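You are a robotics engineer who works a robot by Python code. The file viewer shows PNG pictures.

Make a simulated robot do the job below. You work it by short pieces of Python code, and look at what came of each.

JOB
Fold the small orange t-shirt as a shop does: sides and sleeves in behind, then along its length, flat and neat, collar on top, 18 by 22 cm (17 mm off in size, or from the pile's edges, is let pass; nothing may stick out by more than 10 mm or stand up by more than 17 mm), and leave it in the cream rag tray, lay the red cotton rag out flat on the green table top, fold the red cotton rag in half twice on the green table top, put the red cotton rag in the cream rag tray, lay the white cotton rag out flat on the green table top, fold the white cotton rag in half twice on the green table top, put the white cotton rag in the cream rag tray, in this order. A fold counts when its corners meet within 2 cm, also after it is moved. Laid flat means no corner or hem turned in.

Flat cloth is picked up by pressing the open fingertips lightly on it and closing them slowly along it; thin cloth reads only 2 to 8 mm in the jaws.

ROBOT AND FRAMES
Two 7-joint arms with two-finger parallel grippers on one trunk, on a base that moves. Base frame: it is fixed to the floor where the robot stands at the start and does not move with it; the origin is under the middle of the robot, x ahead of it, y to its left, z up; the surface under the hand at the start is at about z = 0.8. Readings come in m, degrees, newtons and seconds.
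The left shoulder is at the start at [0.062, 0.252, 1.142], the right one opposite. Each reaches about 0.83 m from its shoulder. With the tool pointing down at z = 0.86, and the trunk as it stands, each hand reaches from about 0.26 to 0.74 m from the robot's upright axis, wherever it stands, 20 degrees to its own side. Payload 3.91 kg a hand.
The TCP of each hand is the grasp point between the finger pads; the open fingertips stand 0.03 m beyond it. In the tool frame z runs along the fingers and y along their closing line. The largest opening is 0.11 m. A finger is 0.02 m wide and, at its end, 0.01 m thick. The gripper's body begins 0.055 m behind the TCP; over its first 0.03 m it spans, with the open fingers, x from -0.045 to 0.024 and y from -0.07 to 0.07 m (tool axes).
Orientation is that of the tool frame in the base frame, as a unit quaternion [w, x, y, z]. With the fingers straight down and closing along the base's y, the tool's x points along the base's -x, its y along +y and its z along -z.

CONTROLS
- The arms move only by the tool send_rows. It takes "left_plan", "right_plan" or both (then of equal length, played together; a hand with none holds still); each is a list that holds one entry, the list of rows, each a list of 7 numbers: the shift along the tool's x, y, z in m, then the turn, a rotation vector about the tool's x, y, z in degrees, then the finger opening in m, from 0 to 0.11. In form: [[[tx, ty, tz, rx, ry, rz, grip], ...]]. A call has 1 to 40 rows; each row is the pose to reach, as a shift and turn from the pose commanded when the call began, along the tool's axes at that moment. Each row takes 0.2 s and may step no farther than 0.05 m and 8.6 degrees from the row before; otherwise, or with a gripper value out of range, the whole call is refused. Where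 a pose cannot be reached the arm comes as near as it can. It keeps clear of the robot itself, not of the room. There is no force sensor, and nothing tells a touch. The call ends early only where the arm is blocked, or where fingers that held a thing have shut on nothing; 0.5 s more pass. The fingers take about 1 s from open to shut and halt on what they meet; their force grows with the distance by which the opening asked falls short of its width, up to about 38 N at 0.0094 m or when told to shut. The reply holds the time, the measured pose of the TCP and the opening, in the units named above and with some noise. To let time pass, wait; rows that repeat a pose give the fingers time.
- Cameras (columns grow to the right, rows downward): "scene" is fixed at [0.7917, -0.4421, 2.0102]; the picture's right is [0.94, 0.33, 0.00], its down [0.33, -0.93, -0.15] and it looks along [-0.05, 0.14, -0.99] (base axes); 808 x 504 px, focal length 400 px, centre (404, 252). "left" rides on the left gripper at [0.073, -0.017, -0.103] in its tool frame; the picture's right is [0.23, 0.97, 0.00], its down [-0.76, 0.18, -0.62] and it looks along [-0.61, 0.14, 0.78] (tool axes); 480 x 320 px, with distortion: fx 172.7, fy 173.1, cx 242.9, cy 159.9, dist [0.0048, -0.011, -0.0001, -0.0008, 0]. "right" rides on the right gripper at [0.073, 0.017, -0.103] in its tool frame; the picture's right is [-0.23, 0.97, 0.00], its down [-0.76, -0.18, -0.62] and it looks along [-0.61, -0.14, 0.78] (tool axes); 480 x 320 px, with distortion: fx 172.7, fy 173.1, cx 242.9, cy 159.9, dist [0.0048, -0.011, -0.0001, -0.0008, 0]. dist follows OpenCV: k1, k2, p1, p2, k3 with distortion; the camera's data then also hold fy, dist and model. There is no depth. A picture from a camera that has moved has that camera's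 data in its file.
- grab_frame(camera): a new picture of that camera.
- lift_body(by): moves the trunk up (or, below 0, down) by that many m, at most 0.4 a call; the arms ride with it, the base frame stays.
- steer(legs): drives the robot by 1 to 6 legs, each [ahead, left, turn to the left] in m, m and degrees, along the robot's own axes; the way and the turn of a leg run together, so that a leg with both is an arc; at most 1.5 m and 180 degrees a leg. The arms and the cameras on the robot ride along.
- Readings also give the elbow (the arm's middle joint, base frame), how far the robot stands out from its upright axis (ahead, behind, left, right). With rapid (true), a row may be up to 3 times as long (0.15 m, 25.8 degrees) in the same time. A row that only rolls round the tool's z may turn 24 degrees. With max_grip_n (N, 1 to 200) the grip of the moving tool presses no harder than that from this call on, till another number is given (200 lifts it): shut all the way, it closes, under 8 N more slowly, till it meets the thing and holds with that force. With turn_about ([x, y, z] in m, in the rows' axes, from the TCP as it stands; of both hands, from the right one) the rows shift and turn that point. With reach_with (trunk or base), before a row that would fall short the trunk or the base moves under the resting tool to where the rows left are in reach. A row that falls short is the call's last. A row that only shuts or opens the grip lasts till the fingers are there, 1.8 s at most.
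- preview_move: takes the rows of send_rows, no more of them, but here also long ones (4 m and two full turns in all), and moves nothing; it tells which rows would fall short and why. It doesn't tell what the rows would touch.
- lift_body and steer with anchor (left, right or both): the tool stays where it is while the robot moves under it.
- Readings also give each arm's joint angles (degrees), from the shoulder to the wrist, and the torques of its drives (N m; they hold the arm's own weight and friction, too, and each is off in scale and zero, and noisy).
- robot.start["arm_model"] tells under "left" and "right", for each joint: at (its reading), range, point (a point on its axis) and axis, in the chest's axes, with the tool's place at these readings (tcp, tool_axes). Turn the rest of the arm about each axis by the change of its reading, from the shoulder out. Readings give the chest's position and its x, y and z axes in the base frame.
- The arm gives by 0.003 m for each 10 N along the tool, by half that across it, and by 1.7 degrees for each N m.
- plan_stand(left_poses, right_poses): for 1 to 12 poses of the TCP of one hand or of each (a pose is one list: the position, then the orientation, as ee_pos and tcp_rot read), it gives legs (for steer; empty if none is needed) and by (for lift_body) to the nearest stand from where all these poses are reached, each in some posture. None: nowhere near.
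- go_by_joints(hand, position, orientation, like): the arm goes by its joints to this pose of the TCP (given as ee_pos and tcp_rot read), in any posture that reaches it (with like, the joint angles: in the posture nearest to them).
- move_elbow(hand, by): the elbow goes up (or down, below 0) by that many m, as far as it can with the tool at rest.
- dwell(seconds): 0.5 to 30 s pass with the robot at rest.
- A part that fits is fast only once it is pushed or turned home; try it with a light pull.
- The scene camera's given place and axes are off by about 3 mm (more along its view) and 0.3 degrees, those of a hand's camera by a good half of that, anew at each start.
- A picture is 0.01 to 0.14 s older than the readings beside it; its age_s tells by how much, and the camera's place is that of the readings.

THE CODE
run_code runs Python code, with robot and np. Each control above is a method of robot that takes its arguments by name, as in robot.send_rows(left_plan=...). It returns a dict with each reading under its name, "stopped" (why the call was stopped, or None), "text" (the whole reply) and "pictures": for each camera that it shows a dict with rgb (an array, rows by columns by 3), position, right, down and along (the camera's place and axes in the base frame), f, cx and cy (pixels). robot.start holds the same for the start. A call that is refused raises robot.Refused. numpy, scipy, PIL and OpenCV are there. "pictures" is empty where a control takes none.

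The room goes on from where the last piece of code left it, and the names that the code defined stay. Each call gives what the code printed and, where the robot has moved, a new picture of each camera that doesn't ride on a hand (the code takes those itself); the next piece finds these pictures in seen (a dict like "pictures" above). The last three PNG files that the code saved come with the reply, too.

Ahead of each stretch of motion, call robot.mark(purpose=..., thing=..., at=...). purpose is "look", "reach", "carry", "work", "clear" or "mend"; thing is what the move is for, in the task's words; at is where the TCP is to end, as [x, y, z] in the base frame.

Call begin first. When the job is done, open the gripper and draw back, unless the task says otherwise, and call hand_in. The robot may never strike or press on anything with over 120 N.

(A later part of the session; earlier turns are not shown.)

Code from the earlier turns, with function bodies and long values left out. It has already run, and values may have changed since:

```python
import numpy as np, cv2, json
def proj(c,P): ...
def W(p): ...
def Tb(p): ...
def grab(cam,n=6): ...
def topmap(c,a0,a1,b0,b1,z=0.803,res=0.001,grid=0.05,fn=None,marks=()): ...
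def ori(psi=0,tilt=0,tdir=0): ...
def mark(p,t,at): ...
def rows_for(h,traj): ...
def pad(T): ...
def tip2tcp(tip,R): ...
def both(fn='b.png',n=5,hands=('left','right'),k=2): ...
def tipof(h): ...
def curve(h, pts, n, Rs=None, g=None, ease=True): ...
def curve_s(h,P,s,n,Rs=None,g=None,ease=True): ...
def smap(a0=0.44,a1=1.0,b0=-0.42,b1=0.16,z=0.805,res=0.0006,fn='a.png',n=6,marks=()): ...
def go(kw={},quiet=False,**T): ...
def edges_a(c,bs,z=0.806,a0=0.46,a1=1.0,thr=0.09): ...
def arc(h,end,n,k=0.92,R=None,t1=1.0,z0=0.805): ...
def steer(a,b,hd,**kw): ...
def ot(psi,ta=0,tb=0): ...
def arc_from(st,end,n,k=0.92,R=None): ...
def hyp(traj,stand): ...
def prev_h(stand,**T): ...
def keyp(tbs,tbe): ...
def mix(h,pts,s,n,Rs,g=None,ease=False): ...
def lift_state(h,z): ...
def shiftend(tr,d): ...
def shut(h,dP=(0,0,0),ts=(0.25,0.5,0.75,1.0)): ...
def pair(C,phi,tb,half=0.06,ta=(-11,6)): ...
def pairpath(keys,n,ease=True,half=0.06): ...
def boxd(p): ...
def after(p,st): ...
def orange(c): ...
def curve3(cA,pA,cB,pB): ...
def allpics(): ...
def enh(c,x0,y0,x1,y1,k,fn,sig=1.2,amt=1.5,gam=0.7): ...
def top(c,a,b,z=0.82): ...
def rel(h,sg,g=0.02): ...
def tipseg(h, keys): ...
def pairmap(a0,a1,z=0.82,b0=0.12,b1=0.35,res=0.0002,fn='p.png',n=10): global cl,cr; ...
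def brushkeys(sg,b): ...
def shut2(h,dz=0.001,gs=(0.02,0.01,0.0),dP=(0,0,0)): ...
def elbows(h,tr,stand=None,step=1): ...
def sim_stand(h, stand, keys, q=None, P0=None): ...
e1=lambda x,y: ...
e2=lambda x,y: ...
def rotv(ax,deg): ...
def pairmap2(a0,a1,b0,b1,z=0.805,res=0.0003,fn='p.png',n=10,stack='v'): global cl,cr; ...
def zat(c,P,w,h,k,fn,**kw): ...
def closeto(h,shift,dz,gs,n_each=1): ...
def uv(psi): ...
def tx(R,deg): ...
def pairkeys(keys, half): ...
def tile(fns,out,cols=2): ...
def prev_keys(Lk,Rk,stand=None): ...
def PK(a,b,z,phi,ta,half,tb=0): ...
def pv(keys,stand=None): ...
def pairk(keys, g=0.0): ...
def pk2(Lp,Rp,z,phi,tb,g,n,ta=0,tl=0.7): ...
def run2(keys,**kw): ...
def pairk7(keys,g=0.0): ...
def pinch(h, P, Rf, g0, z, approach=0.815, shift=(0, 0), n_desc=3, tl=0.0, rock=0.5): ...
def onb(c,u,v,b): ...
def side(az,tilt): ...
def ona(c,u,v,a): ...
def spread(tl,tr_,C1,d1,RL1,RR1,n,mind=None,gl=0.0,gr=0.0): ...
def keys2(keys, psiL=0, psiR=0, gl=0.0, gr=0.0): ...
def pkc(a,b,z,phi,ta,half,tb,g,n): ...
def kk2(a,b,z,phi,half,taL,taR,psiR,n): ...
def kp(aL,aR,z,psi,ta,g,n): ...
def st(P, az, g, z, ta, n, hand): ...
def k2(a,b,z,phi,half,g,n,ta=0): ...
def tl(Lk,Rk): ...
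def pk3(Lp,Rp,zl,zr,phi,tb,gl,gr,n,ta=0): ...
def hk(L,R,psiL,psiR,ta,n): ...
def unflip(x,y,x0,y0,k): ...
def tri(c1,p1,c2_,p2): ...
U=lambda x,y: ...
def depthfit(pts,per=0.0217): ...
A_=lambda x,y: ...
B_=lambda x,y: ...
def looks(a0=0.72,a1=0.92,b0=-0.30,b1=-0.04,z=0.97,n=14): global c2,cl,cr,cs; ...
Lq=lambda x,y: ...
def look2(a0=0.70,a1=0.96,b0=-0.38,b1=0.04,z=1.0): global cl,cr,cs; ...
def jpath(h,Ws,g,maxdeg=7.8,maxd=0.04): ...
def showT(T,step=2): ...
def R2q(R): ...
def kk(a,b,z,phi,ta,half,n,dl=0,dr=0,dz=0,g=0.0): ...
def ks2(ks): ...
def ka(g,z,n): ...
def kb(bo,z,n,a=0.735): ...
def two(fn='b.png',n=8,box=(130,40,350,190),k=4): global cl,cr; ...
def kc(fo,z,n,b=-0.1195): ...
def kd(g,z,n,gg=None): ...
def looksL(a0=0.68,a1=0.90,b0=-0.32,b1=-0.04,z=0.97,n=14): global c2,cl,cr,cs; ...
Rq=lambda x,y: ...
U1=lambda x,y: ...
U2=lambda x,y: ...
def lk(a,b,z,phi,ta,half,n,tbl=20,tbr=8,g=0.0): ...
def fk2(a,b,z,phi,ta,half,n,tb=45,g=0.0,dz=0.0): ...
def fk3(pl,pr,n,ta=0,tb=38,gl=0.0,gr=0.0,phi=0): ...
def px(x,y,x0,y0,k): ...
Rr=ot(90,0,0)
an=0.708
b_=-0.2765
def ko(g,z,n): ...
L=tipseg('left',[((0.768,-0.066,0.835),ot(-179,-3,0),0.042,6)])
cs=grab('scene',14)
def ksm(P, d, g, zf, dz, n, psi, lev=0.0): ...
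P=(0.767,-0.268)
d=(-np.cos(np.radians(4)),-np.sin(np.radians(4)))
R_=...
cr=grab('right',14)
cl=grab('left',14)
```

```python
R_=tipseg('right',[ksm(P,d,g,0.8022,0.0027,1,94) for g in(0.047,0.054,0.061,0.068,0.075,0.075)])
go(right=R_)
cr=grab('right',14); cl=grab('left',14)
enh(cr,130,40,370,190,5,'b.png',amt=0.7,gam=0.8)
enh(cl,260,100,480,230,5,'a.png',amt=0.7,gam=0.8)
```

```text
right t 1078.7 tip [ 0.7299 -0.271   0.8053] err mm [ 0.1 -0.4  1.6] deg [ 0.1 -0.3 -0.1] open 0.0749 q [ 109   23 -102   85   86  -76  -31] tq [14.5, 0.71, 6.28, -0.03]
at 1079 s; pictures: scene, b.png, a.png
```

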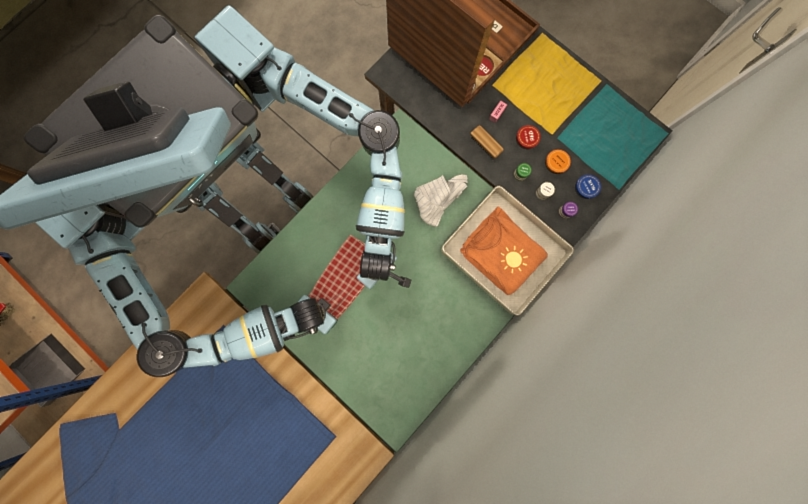

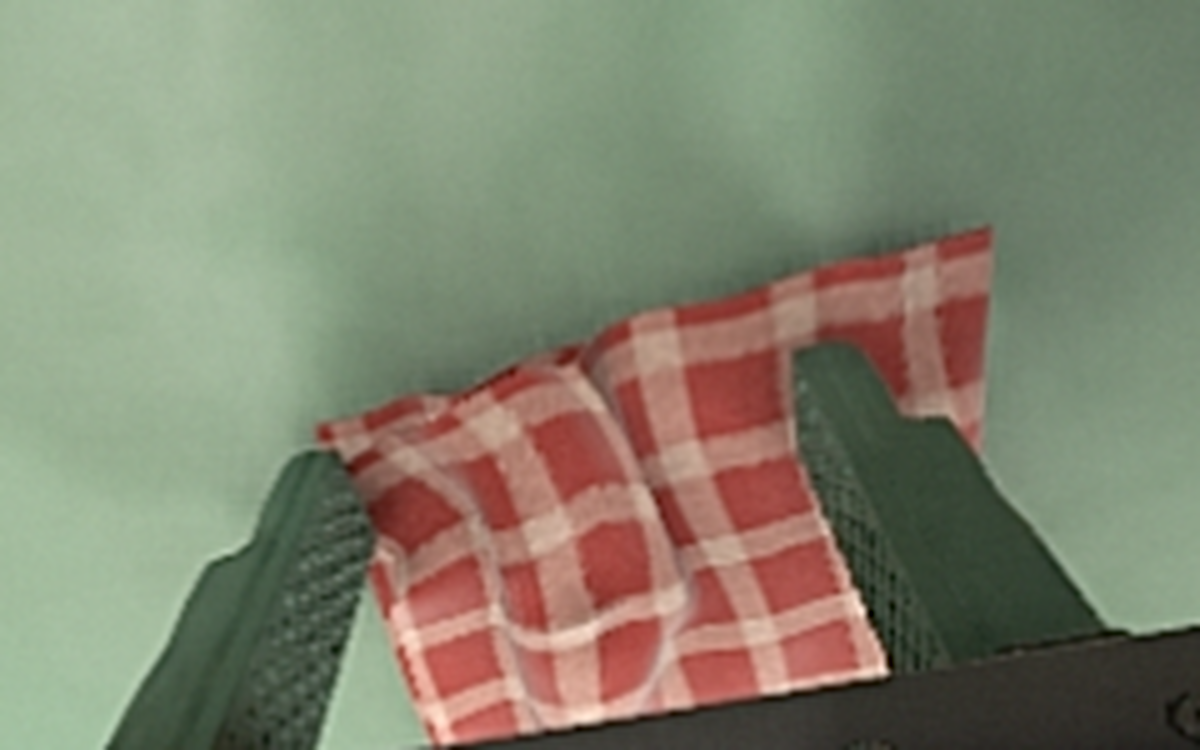

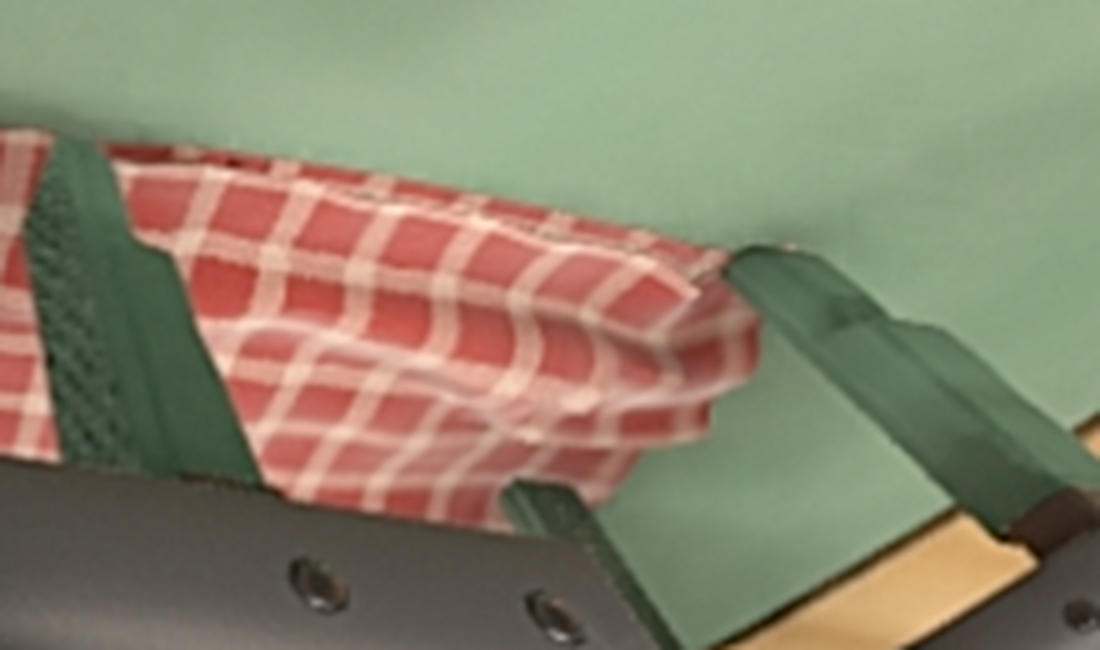

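```python
R_=tipseg('right',[ksm(P,d,0.075,0.8016,0.0016,2,94)]+[ksm(P,d,g,0.8016,0.0016,1,94) for g in(0.080,0.085,0.090,0.095,0.095)])
go(right=R_)
cr=grab('right',14); cl=grab('left',14)
enh(cr,130,40,370,190,5,'b.png',amt=0.7,gam=0.8)
enh(cl,260,100,480,230,5,'a.png',amt=0.7,gam=0.8)
```

```text
right t 1080.3 tip [ 0.7203 -0.2719  0.8043] err mm [ 0.4 -0.5  1.8] deg [-0.1 -0.5 -0.2] open 0.095 q [ 110   24 -102   89   84  -76  -28] tq [13.54, 0.73, 5.7, -0.04]
at 1080 s; pictures: scene, b.png, a.png
```

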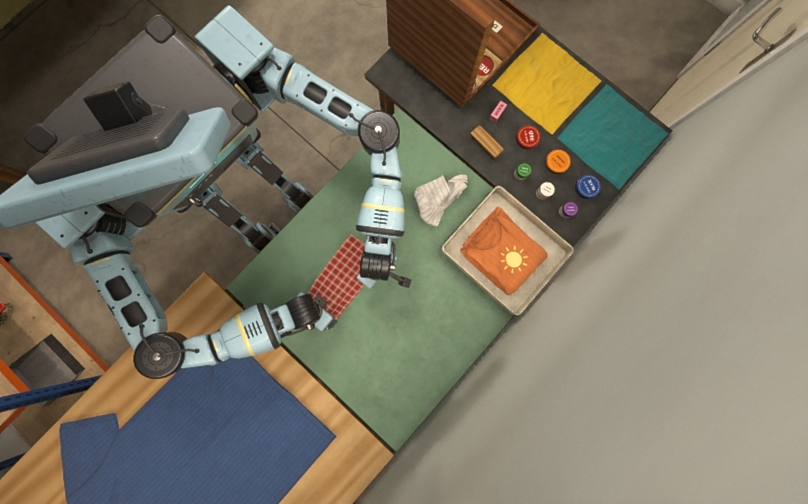

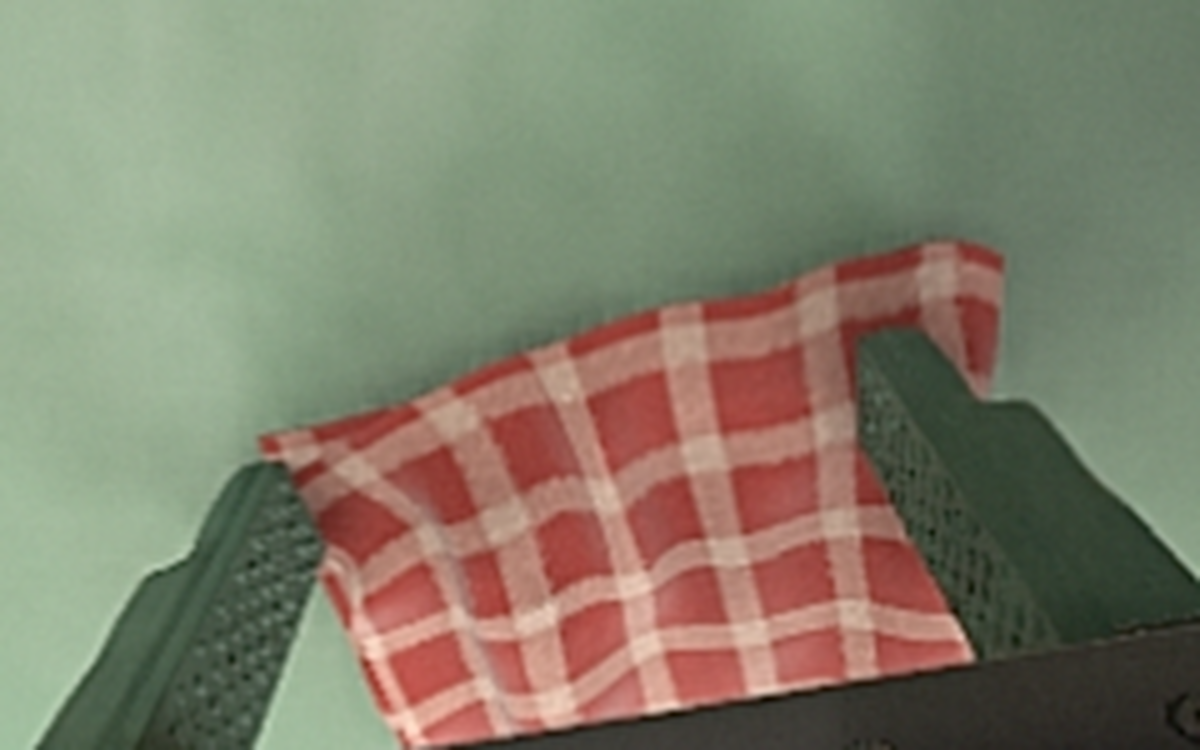

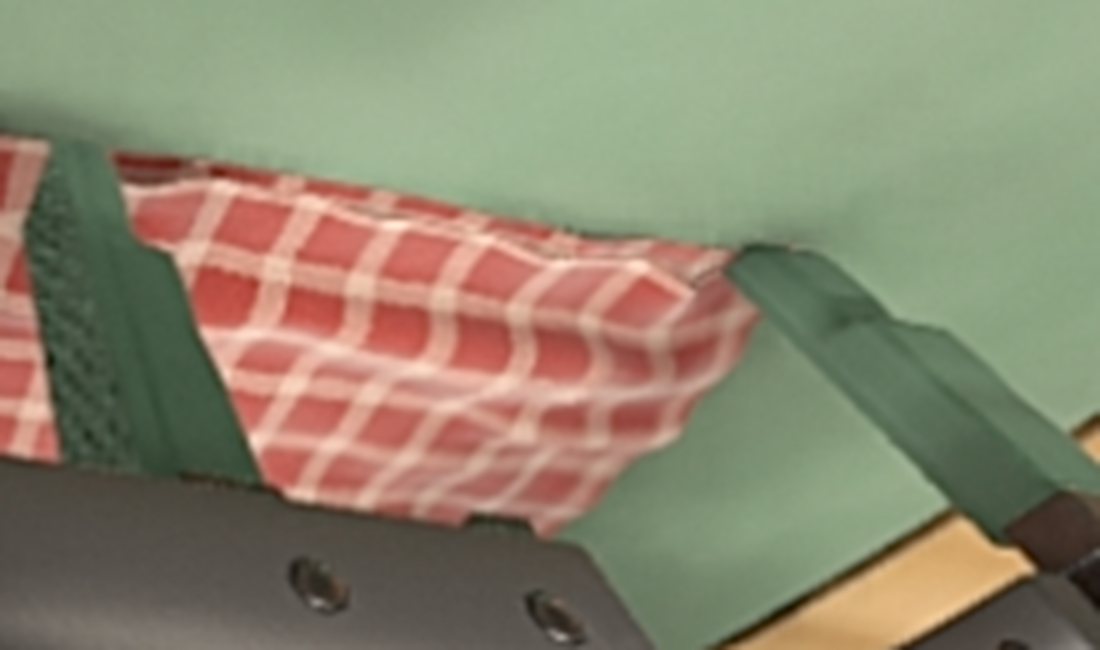

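```python
R_=tipseg('right',[ksm(P,d,g,0.8016,0.0016,1,94) for g in(0.099,0.103,0.103)]+[ksm(P,d,0.103,0.815,0.0016,1,94),ksm(P,d,0.103,0.84,0.0016,2,94),((0.72,-0.29,0.87),ot(70,0,0),0.09,3)])
go(right=R_)
cr=grab('right',20); cl=grab('left',20)
topmap(cr,0.62,0.80,-0.31,-0.10,z=0.806,res=0.0002,grid=0.01,fn='b.png')
enh(cl,240,100,460,230,5,'a.png',amt=0.7,gam=0.8)
```

```text
right t 1082.5 tip [ 0.7198 -0.2906  0.8703] err mm [-0.2 -0.6  0.3] deg [-0.1  0.1  0. ] open 0.0898 q [ 116   28 -100   94   89  -80   -4] tq [14.87, 0.63, 8.2, -0.44]
at 1083 s; pictures: scene, b.png, a.png
```

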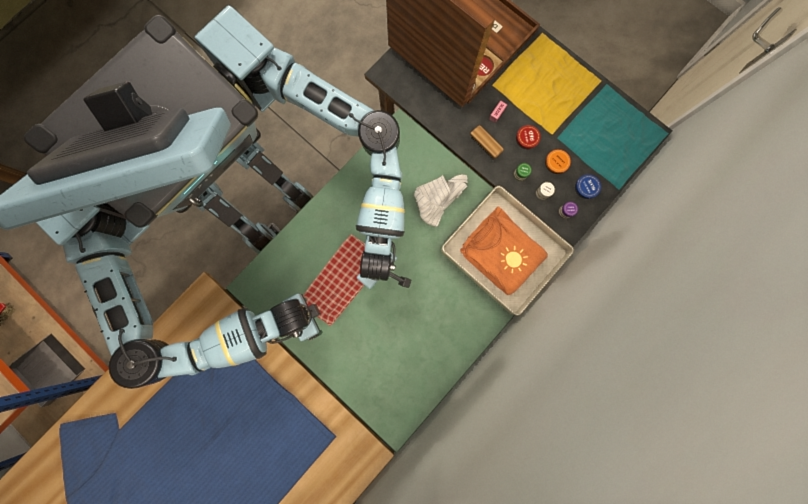

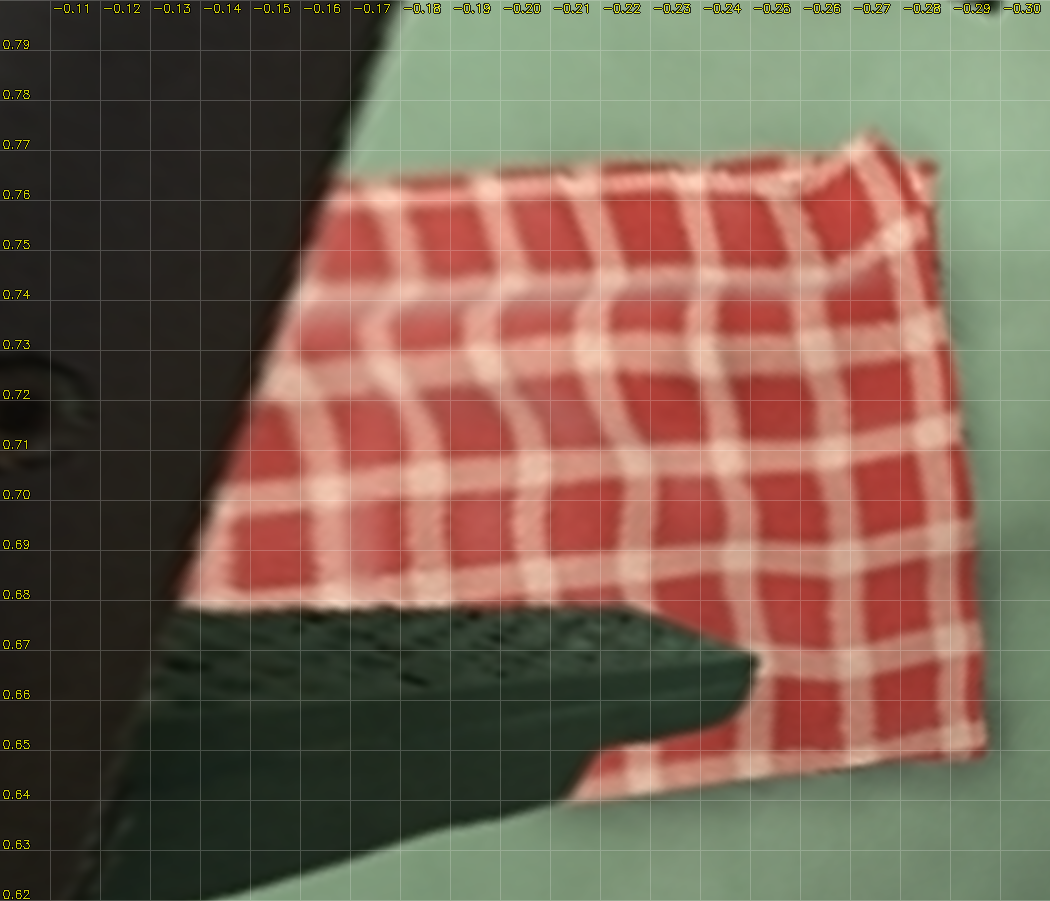

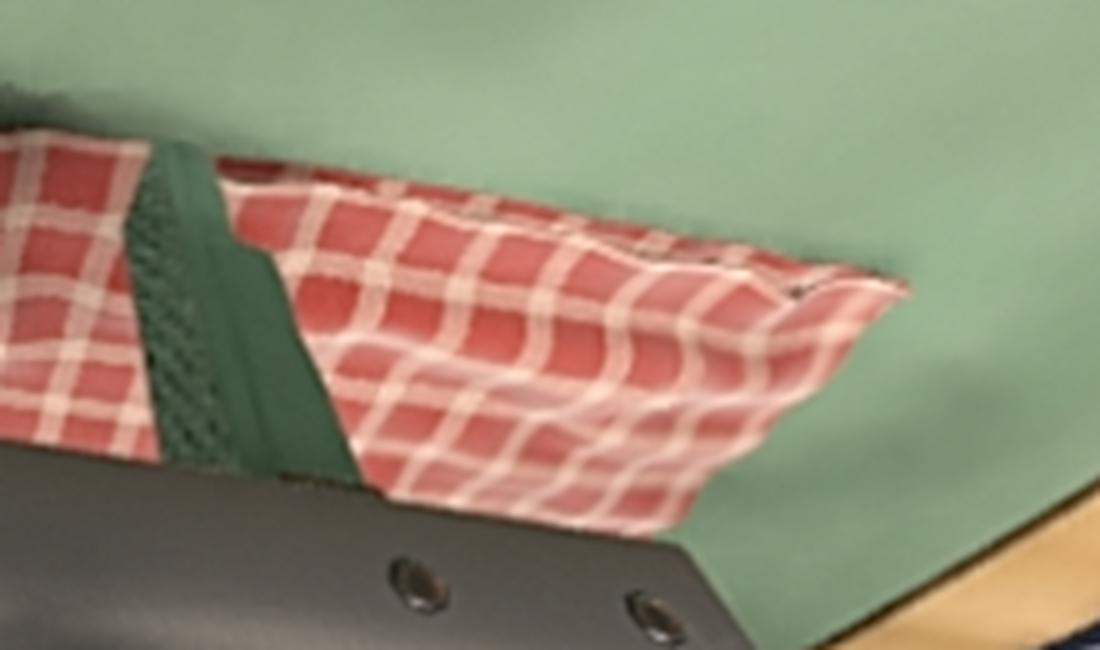

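```python
pr=proj(cr,W(np.array([0.7735,-0.275,0.806])))
for q in[(795,300),(840,282),(870,285),(905,290)]:
    print(q,tri(cl,px(*q,240,100,5),cr,pr))
pr2=proj(cr,W(np.array([0.767,-0.287,0.806]))); print('C',tri(cl,px(908,291,240,100,5),cr,pr2))
cl=grab('left',40); cr=grab('right',40)
enh(cl,375,140,430,180,20,'a.png',amt=1.0,gam=0.8)
zat(cr,(0.76,-0.27,0.806),60,50,18,'b.png')
```

```text
(795, 300) (array([ 0.7656, -0.2708,  0.8047]), np.float64(0.0182))
(840, 282) (array([ 0.7698, -0.2729,  0.8049]), np.float64(0.0089))
(870, 285) (array([ 0.7706, -0.2749,  0.8077]), np.float64(0.0043))
(905, 290) (array([ 0.7714, -0.2772,  0.8112]), np.float64(0.0007))
C (array([ 0.7681, -0.287 ,  0.8052]), np.float64(0.0015))
b.png 196 108 18
at 1083 s; pictures: a.png, b.png
```

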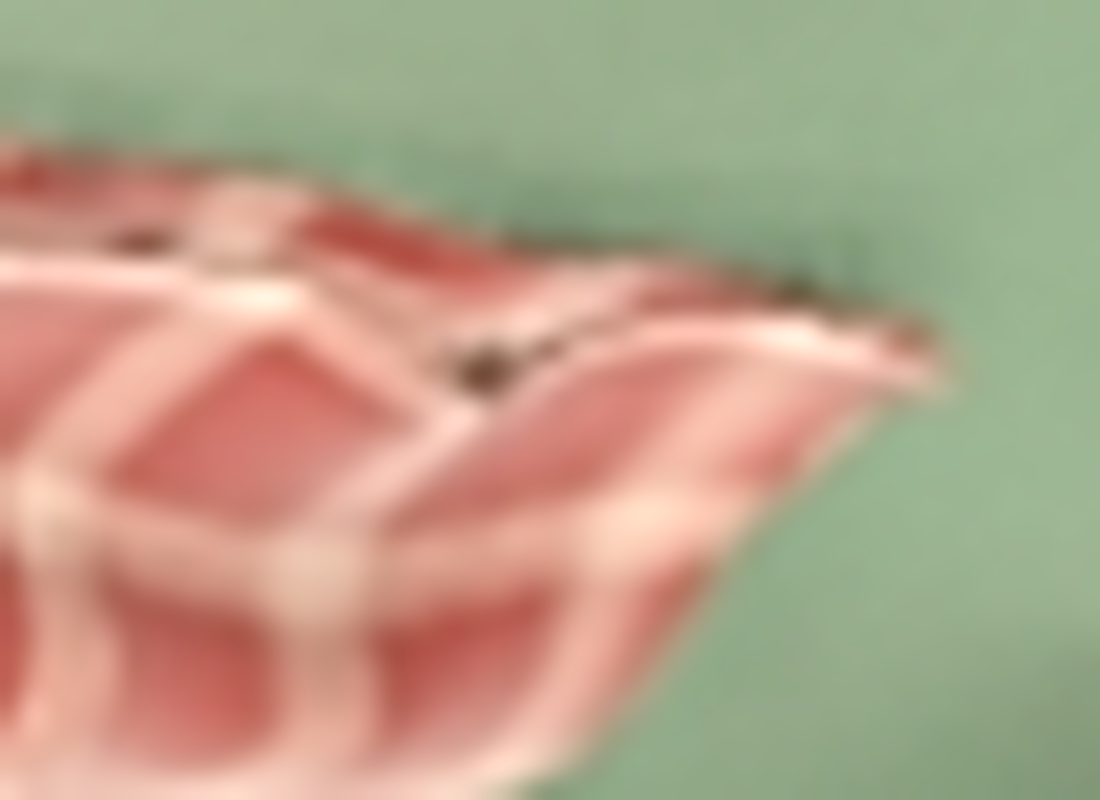

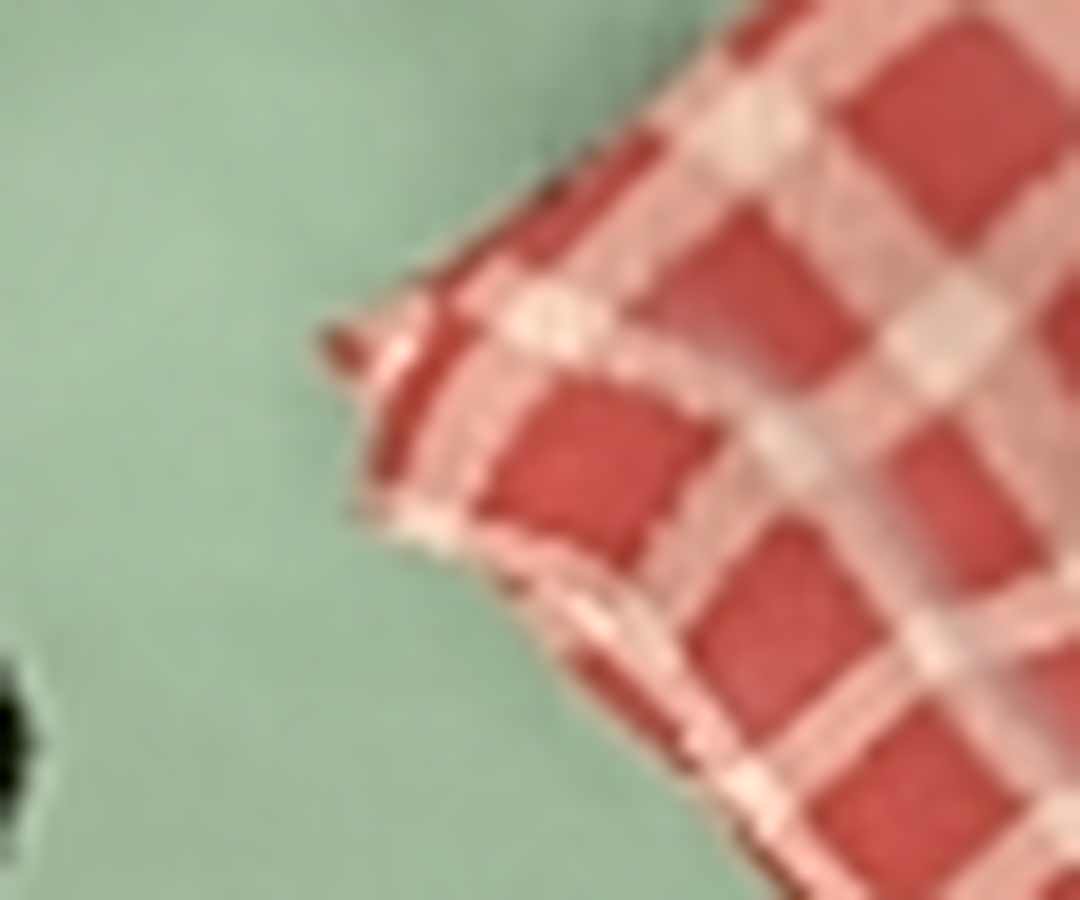

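```python
cs=grab('scene',30)
topmap(cl,0.72,0.78,-0.30,-0.01,z=0.804,res=0.0002,grid=0.01,fn='l2.png')
topmap(cr,0.72,0.78,-0.30,-0.01,z=0.804,res=0.0002,grid=0.01,fn='r2.png')
topmap(cs,0.60,0.78,-0.30,-0.01,z=0.806,res=0.0002,grid=0.01,fn='c.png')
tile(['l2.png','r2.png'],'a.png',cols=1)
print(Tb(cl['position']),Tb(cr['position']))
```

```text
[ 0.8468 -0.0481  0.9639] [ 0.6801 -0.3527  1.0034]
at 1083 s; pictures: c.png, a.png
```

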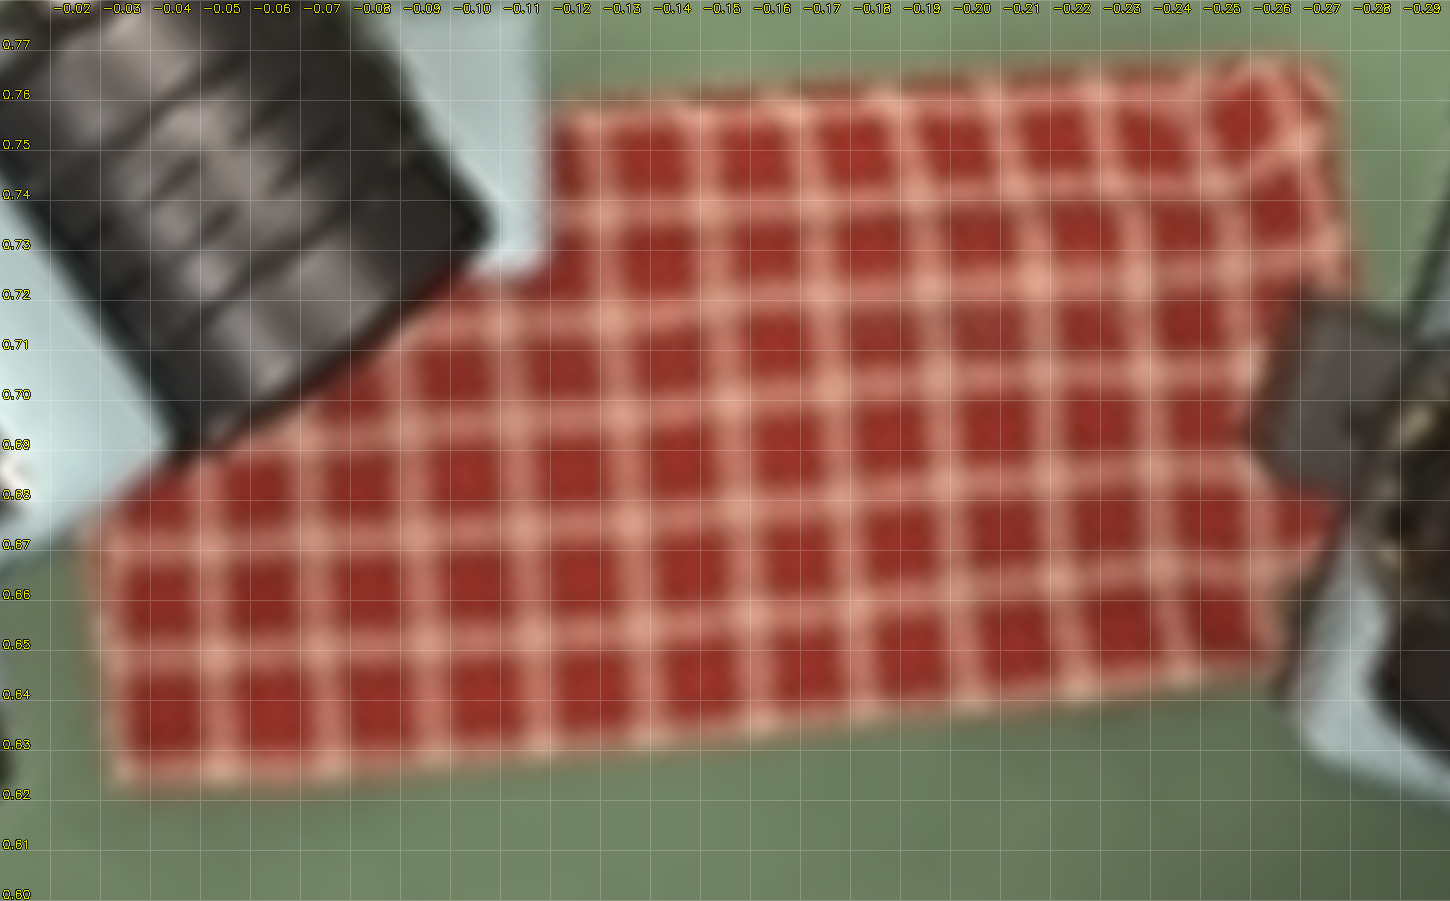

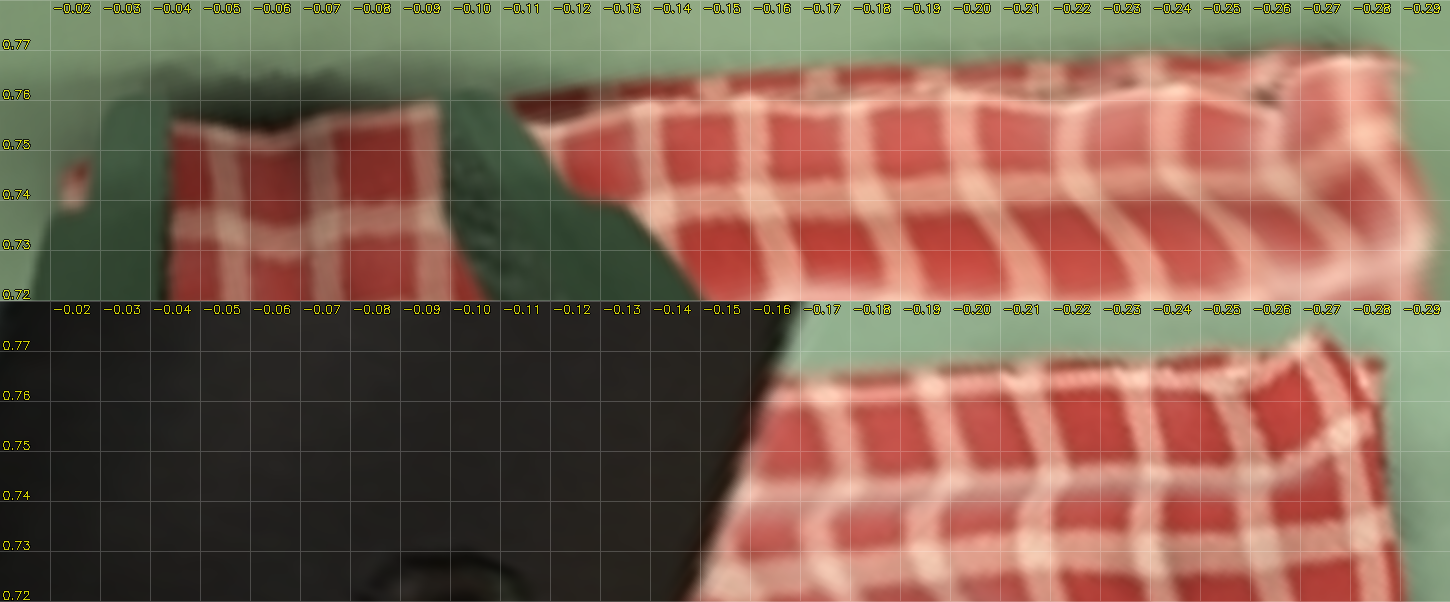

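```python
mark('work','red cotton rag',(0.756,-0.30,0.834))
Rl=tx(ot(-177,0,0),0.7); Rr=ot(3,0,0)
L=tipseg('left',[((0.752,-0.09,0.83),Rl,0.004,6),((0.748,-0.097,0.815),Rl,0.004,3),((0.748,-0.097,0.8018),Rl,0.004,4)])
R_=tipseg('right',[((0.745,-0.255,0.845),ot(18,0,3),0.02,7),((0.7525,-0.235,0.818),Rr,0.004,3),((0.7525,-0.232,0.8034),Rr,0.004,3)])
go(left=L,right=R_)
R_=tipseg('right',[((0.7535,-0.25,0.8034),Rr,0.004,3),((0.7565,-0.282,0.8034),Rr,0.004,6),((0.7565,-0.282,0.8034),Rr,0.004,1)])
go(right=R_)
cl=grab('left',20); cr=grab('right',14)
topmap(cl,0.72,0.78,-0.31,-0.02,z=0.804,res=0.0002,grid=0.01,fn='l2.png')
topmap(cr,0.70,0.78,-0.31,-0.02,z=0.804,res=0.0002,grid=0.01,fn='r2.png')
tile(['l2.png','r2.png'],'a.png',cols=1)
```

```text
left t 1085.6 tip [ 0.7479 -0.0974  0.8046] err mm [-0.  -0.3  2.8] deg [-0.2  0.2  0.2] open 0.0029 q [ 108   17 -100   78   85  -77 -114] tq [18.07, 0.8, 5.73, 0.6]
right t 1085.6 tip [ 0.752  -0.2321  0.8044] err mm [-0.6 -0.1  1. ] deg [-0.1 -0.  -0. ] open 0.0 q [ 108   15 -101   76   86  -76   59] tq [15.26, 0.36, 6.64, -0.2]
right t 1087.9 tip [ 0.7556 -0.2816  0.8045] err mm [-0.9  0.4  1.1] deg [ 0.1  0.  -0. ] open 0.0041 q [ 109   22 -102   80   86  -75   56] tq [14.77, 2.11, 6.1, -0.9]
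at 1088 s; pictures: scene, a.png
```

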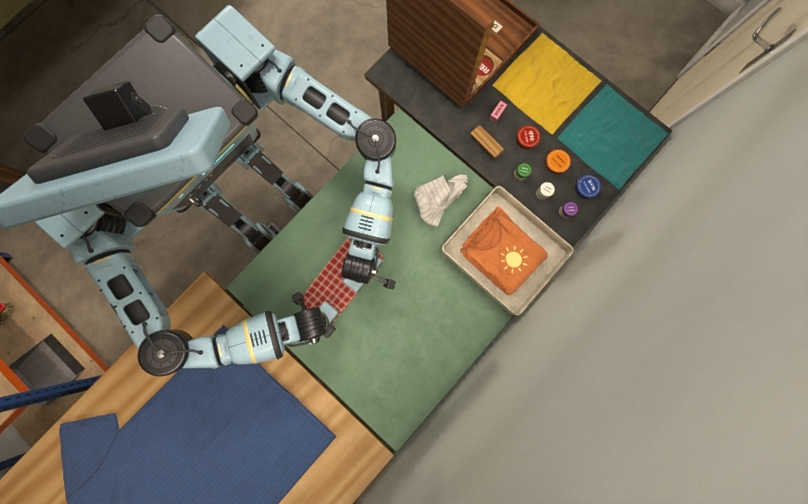

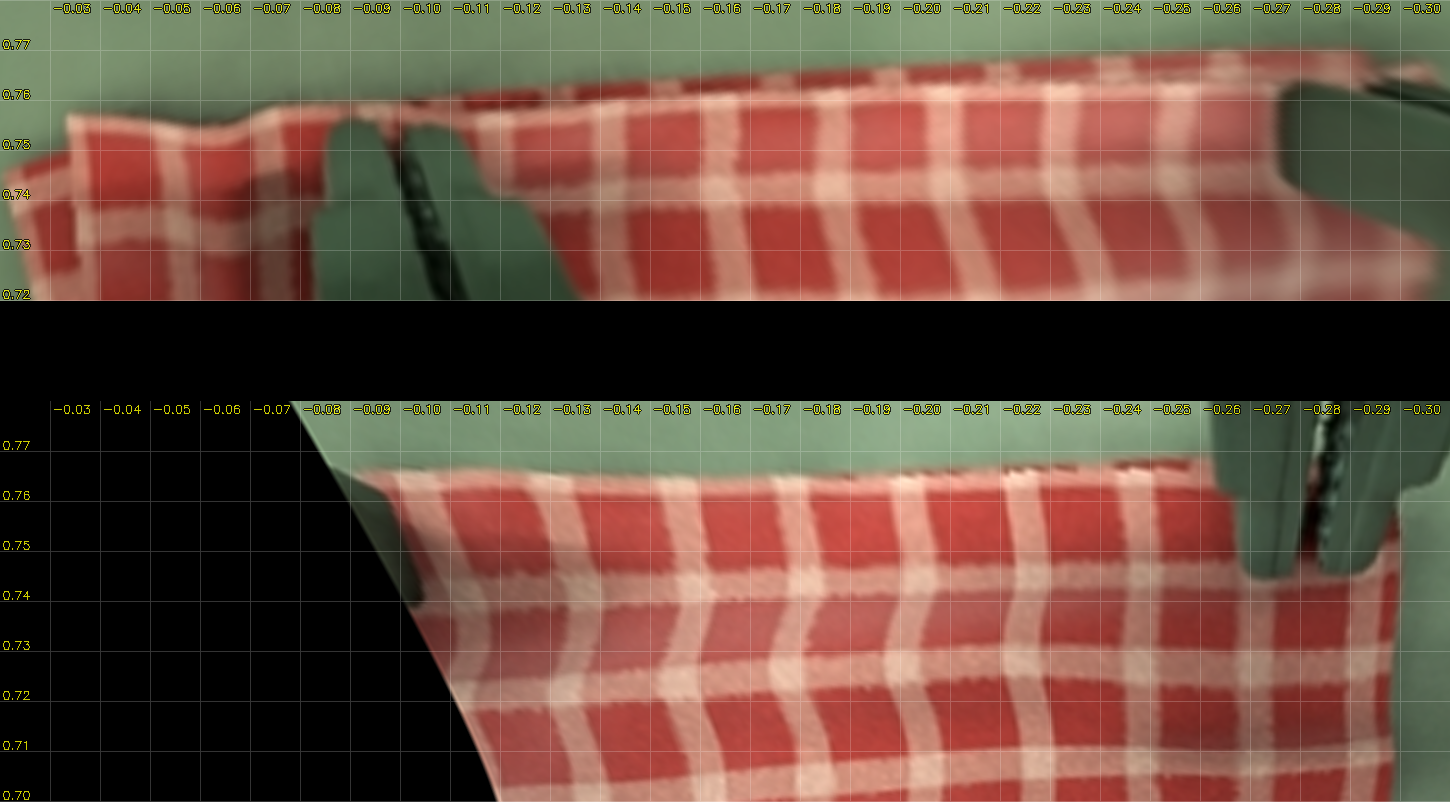

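```python
mark('work','red cotton rag',(0.7565,-0.296,0.834))
go(right=tipseg('right',[((0.757,-0.296,0.8034),Rr,0.004,3),((0.757,-0.297,0.822),Rr,0.004,2)]),quiet=True)
mark('reach','red cotton rag',(0.638,-0.06,0.85))
l,_=PK(0,0,0,-87,0,0,4); _,r=PK(0,0,0,-87,0,0,8); RlB=tx(l[1],0.7); RrB=r[1]
L=tipseg('left',[((0.748,-0.097,0.825),Rl,0.004,2),((0.745,-0.04,0.835),RlB,0.02,4),((0.735,-0.0125,0.822),RlB,0.02,4)])
R_=tipseg('right',[((0.70,-0.26,0.85),ot(3,3,0),0.004,3),((0.645,-0.15,0.85),RrB,0.004,4),((0.638,-0.062,0.825),RrB,0.004,4)])
r=robot.preview_move(left_plan=[rows_for('left',L+[L[-1]])],right_plan=[rows_for('right',R_)]); print(r['text'][:300])
if 'every row' in r['text']:
    go(left=L,right=R_)
    cl=grab('left',20); cr=grab('right',14); cs=grab('scene',14)
    topmap(cl,0.66,0.78,-0.12,0.0,z=0.804,res=0.00016,grid=0.01,fn='l2.png')
    topmap(cr,0.60,0.72,-0.14,-0.02,z=0.804,res=0.00016,grid=0.01,fn='r2.png')
    tile(['l2.png','r2.png'],'a.png',cols=2)
    topmap(cs,0.62,0.79,-0.32,-0.12,z=0.806,res=0.0002,grid=0.01,fn='c.png')
```

```text
every row is in reach
left t 1092.1 tip [ 0.7347 -0.0129  0.8223] err mm [-0.3 -0.4  0.3] deg [-0.   0.1  0.2] open 0.0199 q [ 110   30 -100   86   89  -80 -120] tq [20.26, 0.5, 7.91, 0.31]
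right t 1092.1 tip [ 0.6376 -0.0622  0.8256] err mm [-0.4 -0.2  0.6] deg [-0.1  0.1  0.1] open 0.0041 q [ 110   -5 -101   86   76  -79   91] tq [13.52, -0.43, 7.46, -0.07]
at 1092 s; pictures: scene, a.png, c.png
```

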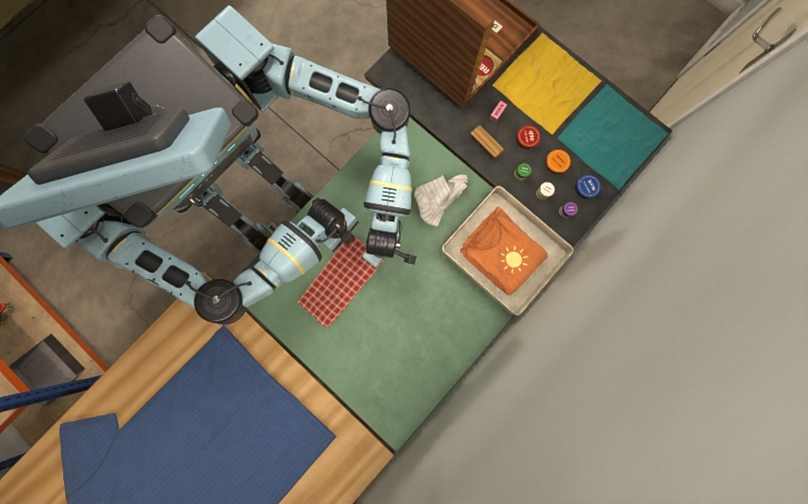

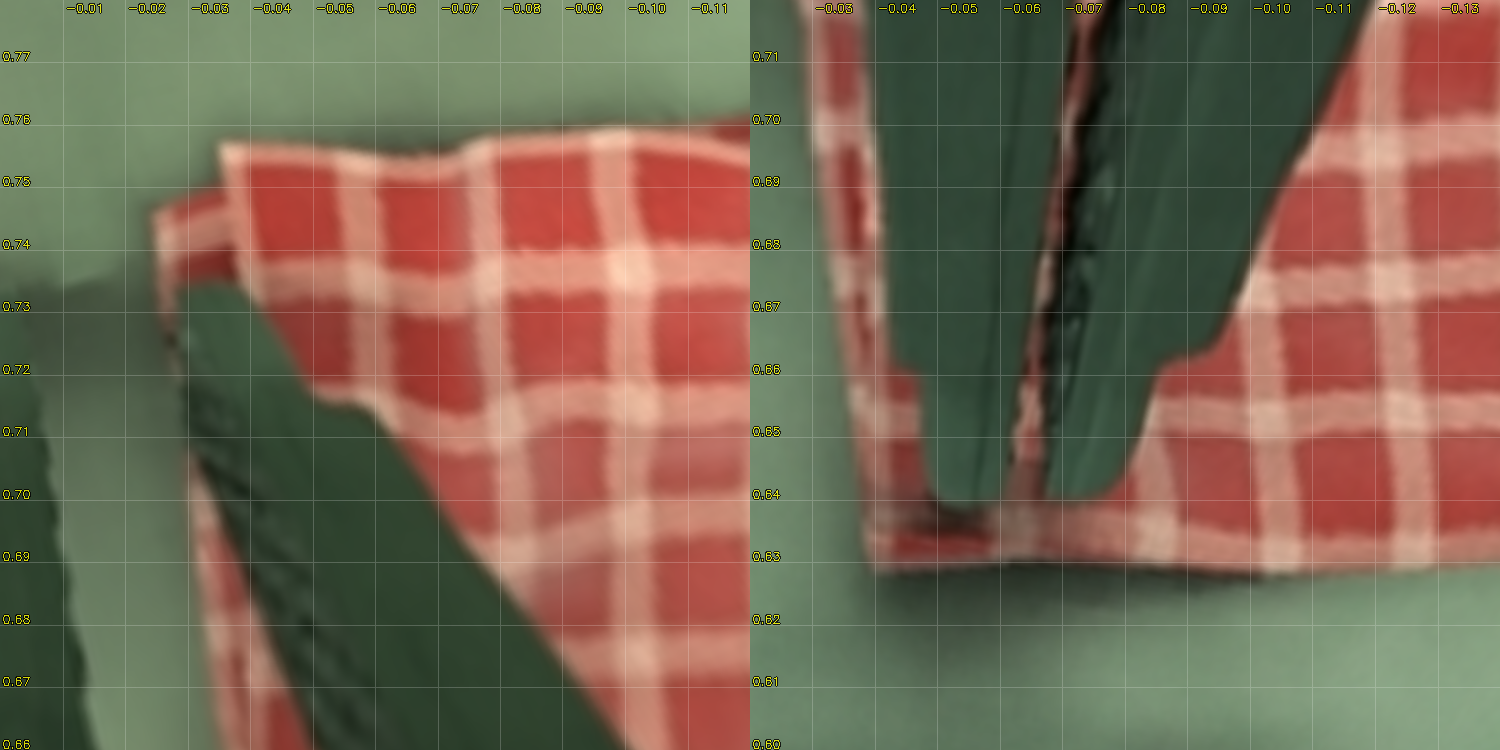

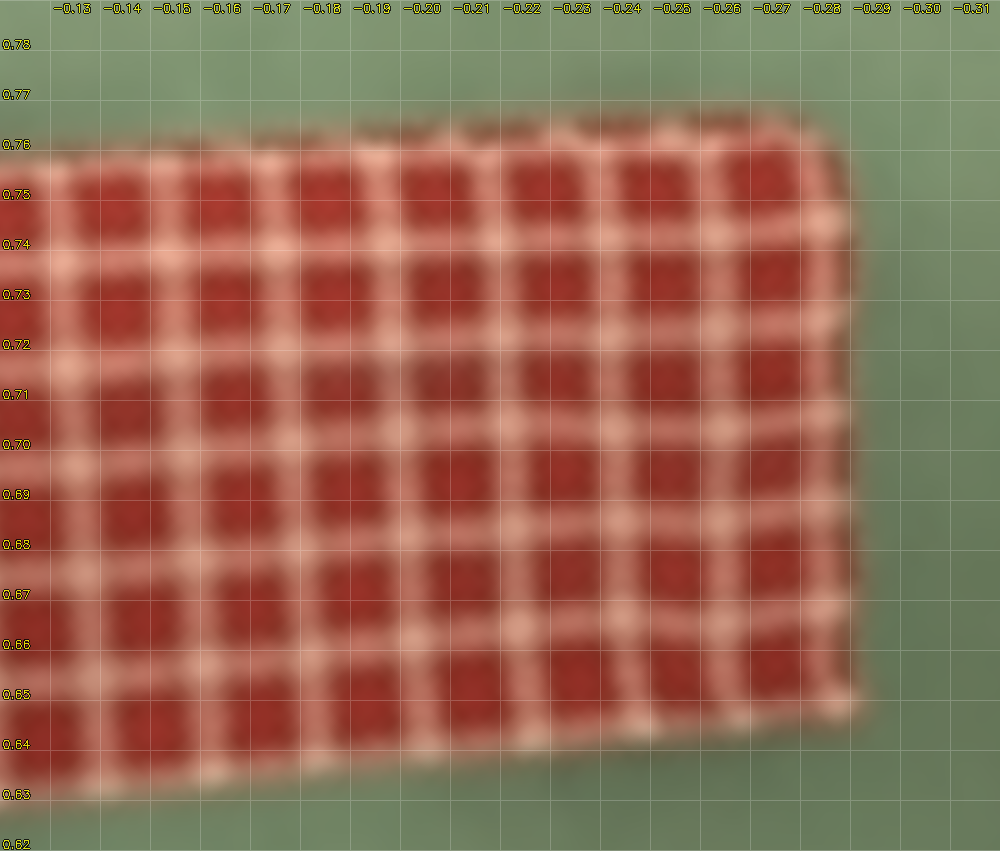

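```python
mark('work','red cotton rag',(0.745,-0.014,0.833))
L=tipseg('left',[((0.733,-0.015,0.812),RlB,0.02,2),((0.732,-0.015,0.8028),RlB,0.02,3),((0.732,-0.015,0.8028),RlB,0.02,1),((0.745,-0.014,0.8028),RlB,0.02,5),((0.745,-0.014,0.8028),RlB,0.02,1),((0.745,-0.014,0.815),RlB,0.02,1),((0.748,-0.02,0.828),RlB,0.024,2)])
R_=tipseg('right',[((0.641,-0.058,0.812),RrB,0.004,2),((0.641,-0.058,0.8030),RrB,0.004,2),((0.641,-0.058,0.8030),RrB,0.004,11)])
go(left=L,right=R_)
cl=grab('left',20); cr=grab('right',14)
topmap(cl,0.66,0.78,-0.12,0.0,z=0.804,res=0.00016,grid=0.01,fn='l2.png')
topmap(cr,0.60,0.72,-0.14,-0.02,z=0.804,res=0.00016,grid=0.01,fn='r2.png')
tile(['l2.png','r2.png'],'a.png',cols=2)
```

```text
left t 1095.5 tip [ 0.7479 -0.0203  0.8277] err mm [-0.2 -0.3 -0.3] deg [ 0.  -0.1  0.1] open 0.023 q [ 111   27 -100   82   90  -80 -122] tq [20.8, 0.99, 8.04, 0.82]
right t 1095.5 tip [ 0.6404 -0.0581  0.8047] err mm [-0.6 -0.2  1.7] deg [ 0.1 -0.   0.1] open 0.0038 q [ 107   -6 -103   84   75  -77   90] tq [12.94, -1.18, 6.61, 0.1]
at 1095 s; pictures: scene, a.png
```

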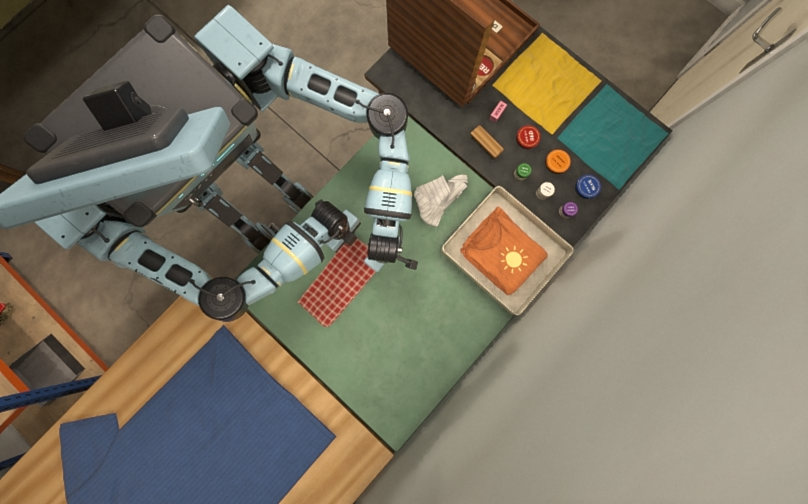

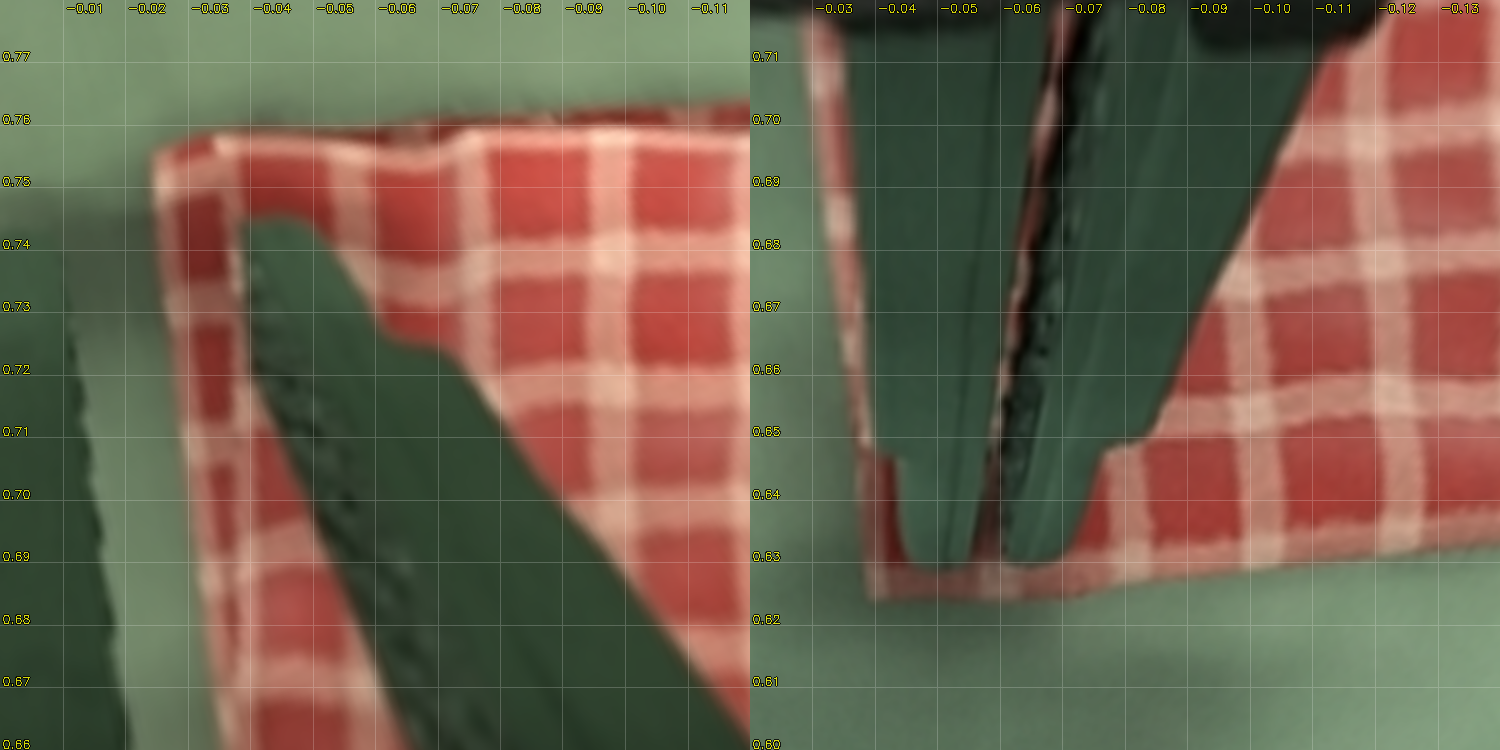

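```python
ph=-86.5; Lp=(0.7485,-0.0755); Rp=(0.637,-0.082)
mark('reach','red cotton rag',(0.69,-0.079,0.833))
k=[pk2((0.749,-0.045),(0.640,-0.06),0.826,ph,4,0.03,2),pk2(Lp,Rp,0.822,ph,3,0.042,3),pk2(Lp,Rp,0.811,ph,3,0.042,2),pk2(Lp,Rp,0.8030,ph,3,0.042,2)]+[pk2(Lp,Rp,0.8030,ph,3,g,1) for g in(0.036,0.030,0.024,0.018,0.012,0.0,0.0,0.0)]
# the right lifts off straight before it opens
k[0]=(k[0][0],((0.641,-0.058,0.822),k[0][1][1],0.004,2))
L,R_=ks2(k)
r=robot.preview_move(left_plan=[rows_for('left',L)],right_plan=[rows_for('right',R_)]); print(r['text'][:300])
if 'every row' in r['text']:
    go(left=L,right=R_); two(n=14,box=(150,50,340,180),k=5)
    cs=smap(0.60,0.79,-0.32,0.0,z=0.806,res=0.0003,fn='c.png',n=10)
```

```text
every row is in reach
left t 1128.2 tip [ 0.7483 -0.0761  0.8051] err mm [-0.4 -0.5  2.1] deg [-0.2 -0.5  0.4] open 0.0026 q [ 109   19 -100   78   88  -78 -117] tq [18.89, 1.24, 5.9, 0.25]
right t 1128.2 tip [ 0.6359 -0.0827  0.804 ] err mm [-1.  -0.5  1. ] deg [-0.3  0.   0.1] open 0.0 q [ 107   -2 -102   85   79  -78   86] tq [13.73, -1.43, 7.32, 0.04]
at 1128 s; pictures: scene, b.png, c.png
```

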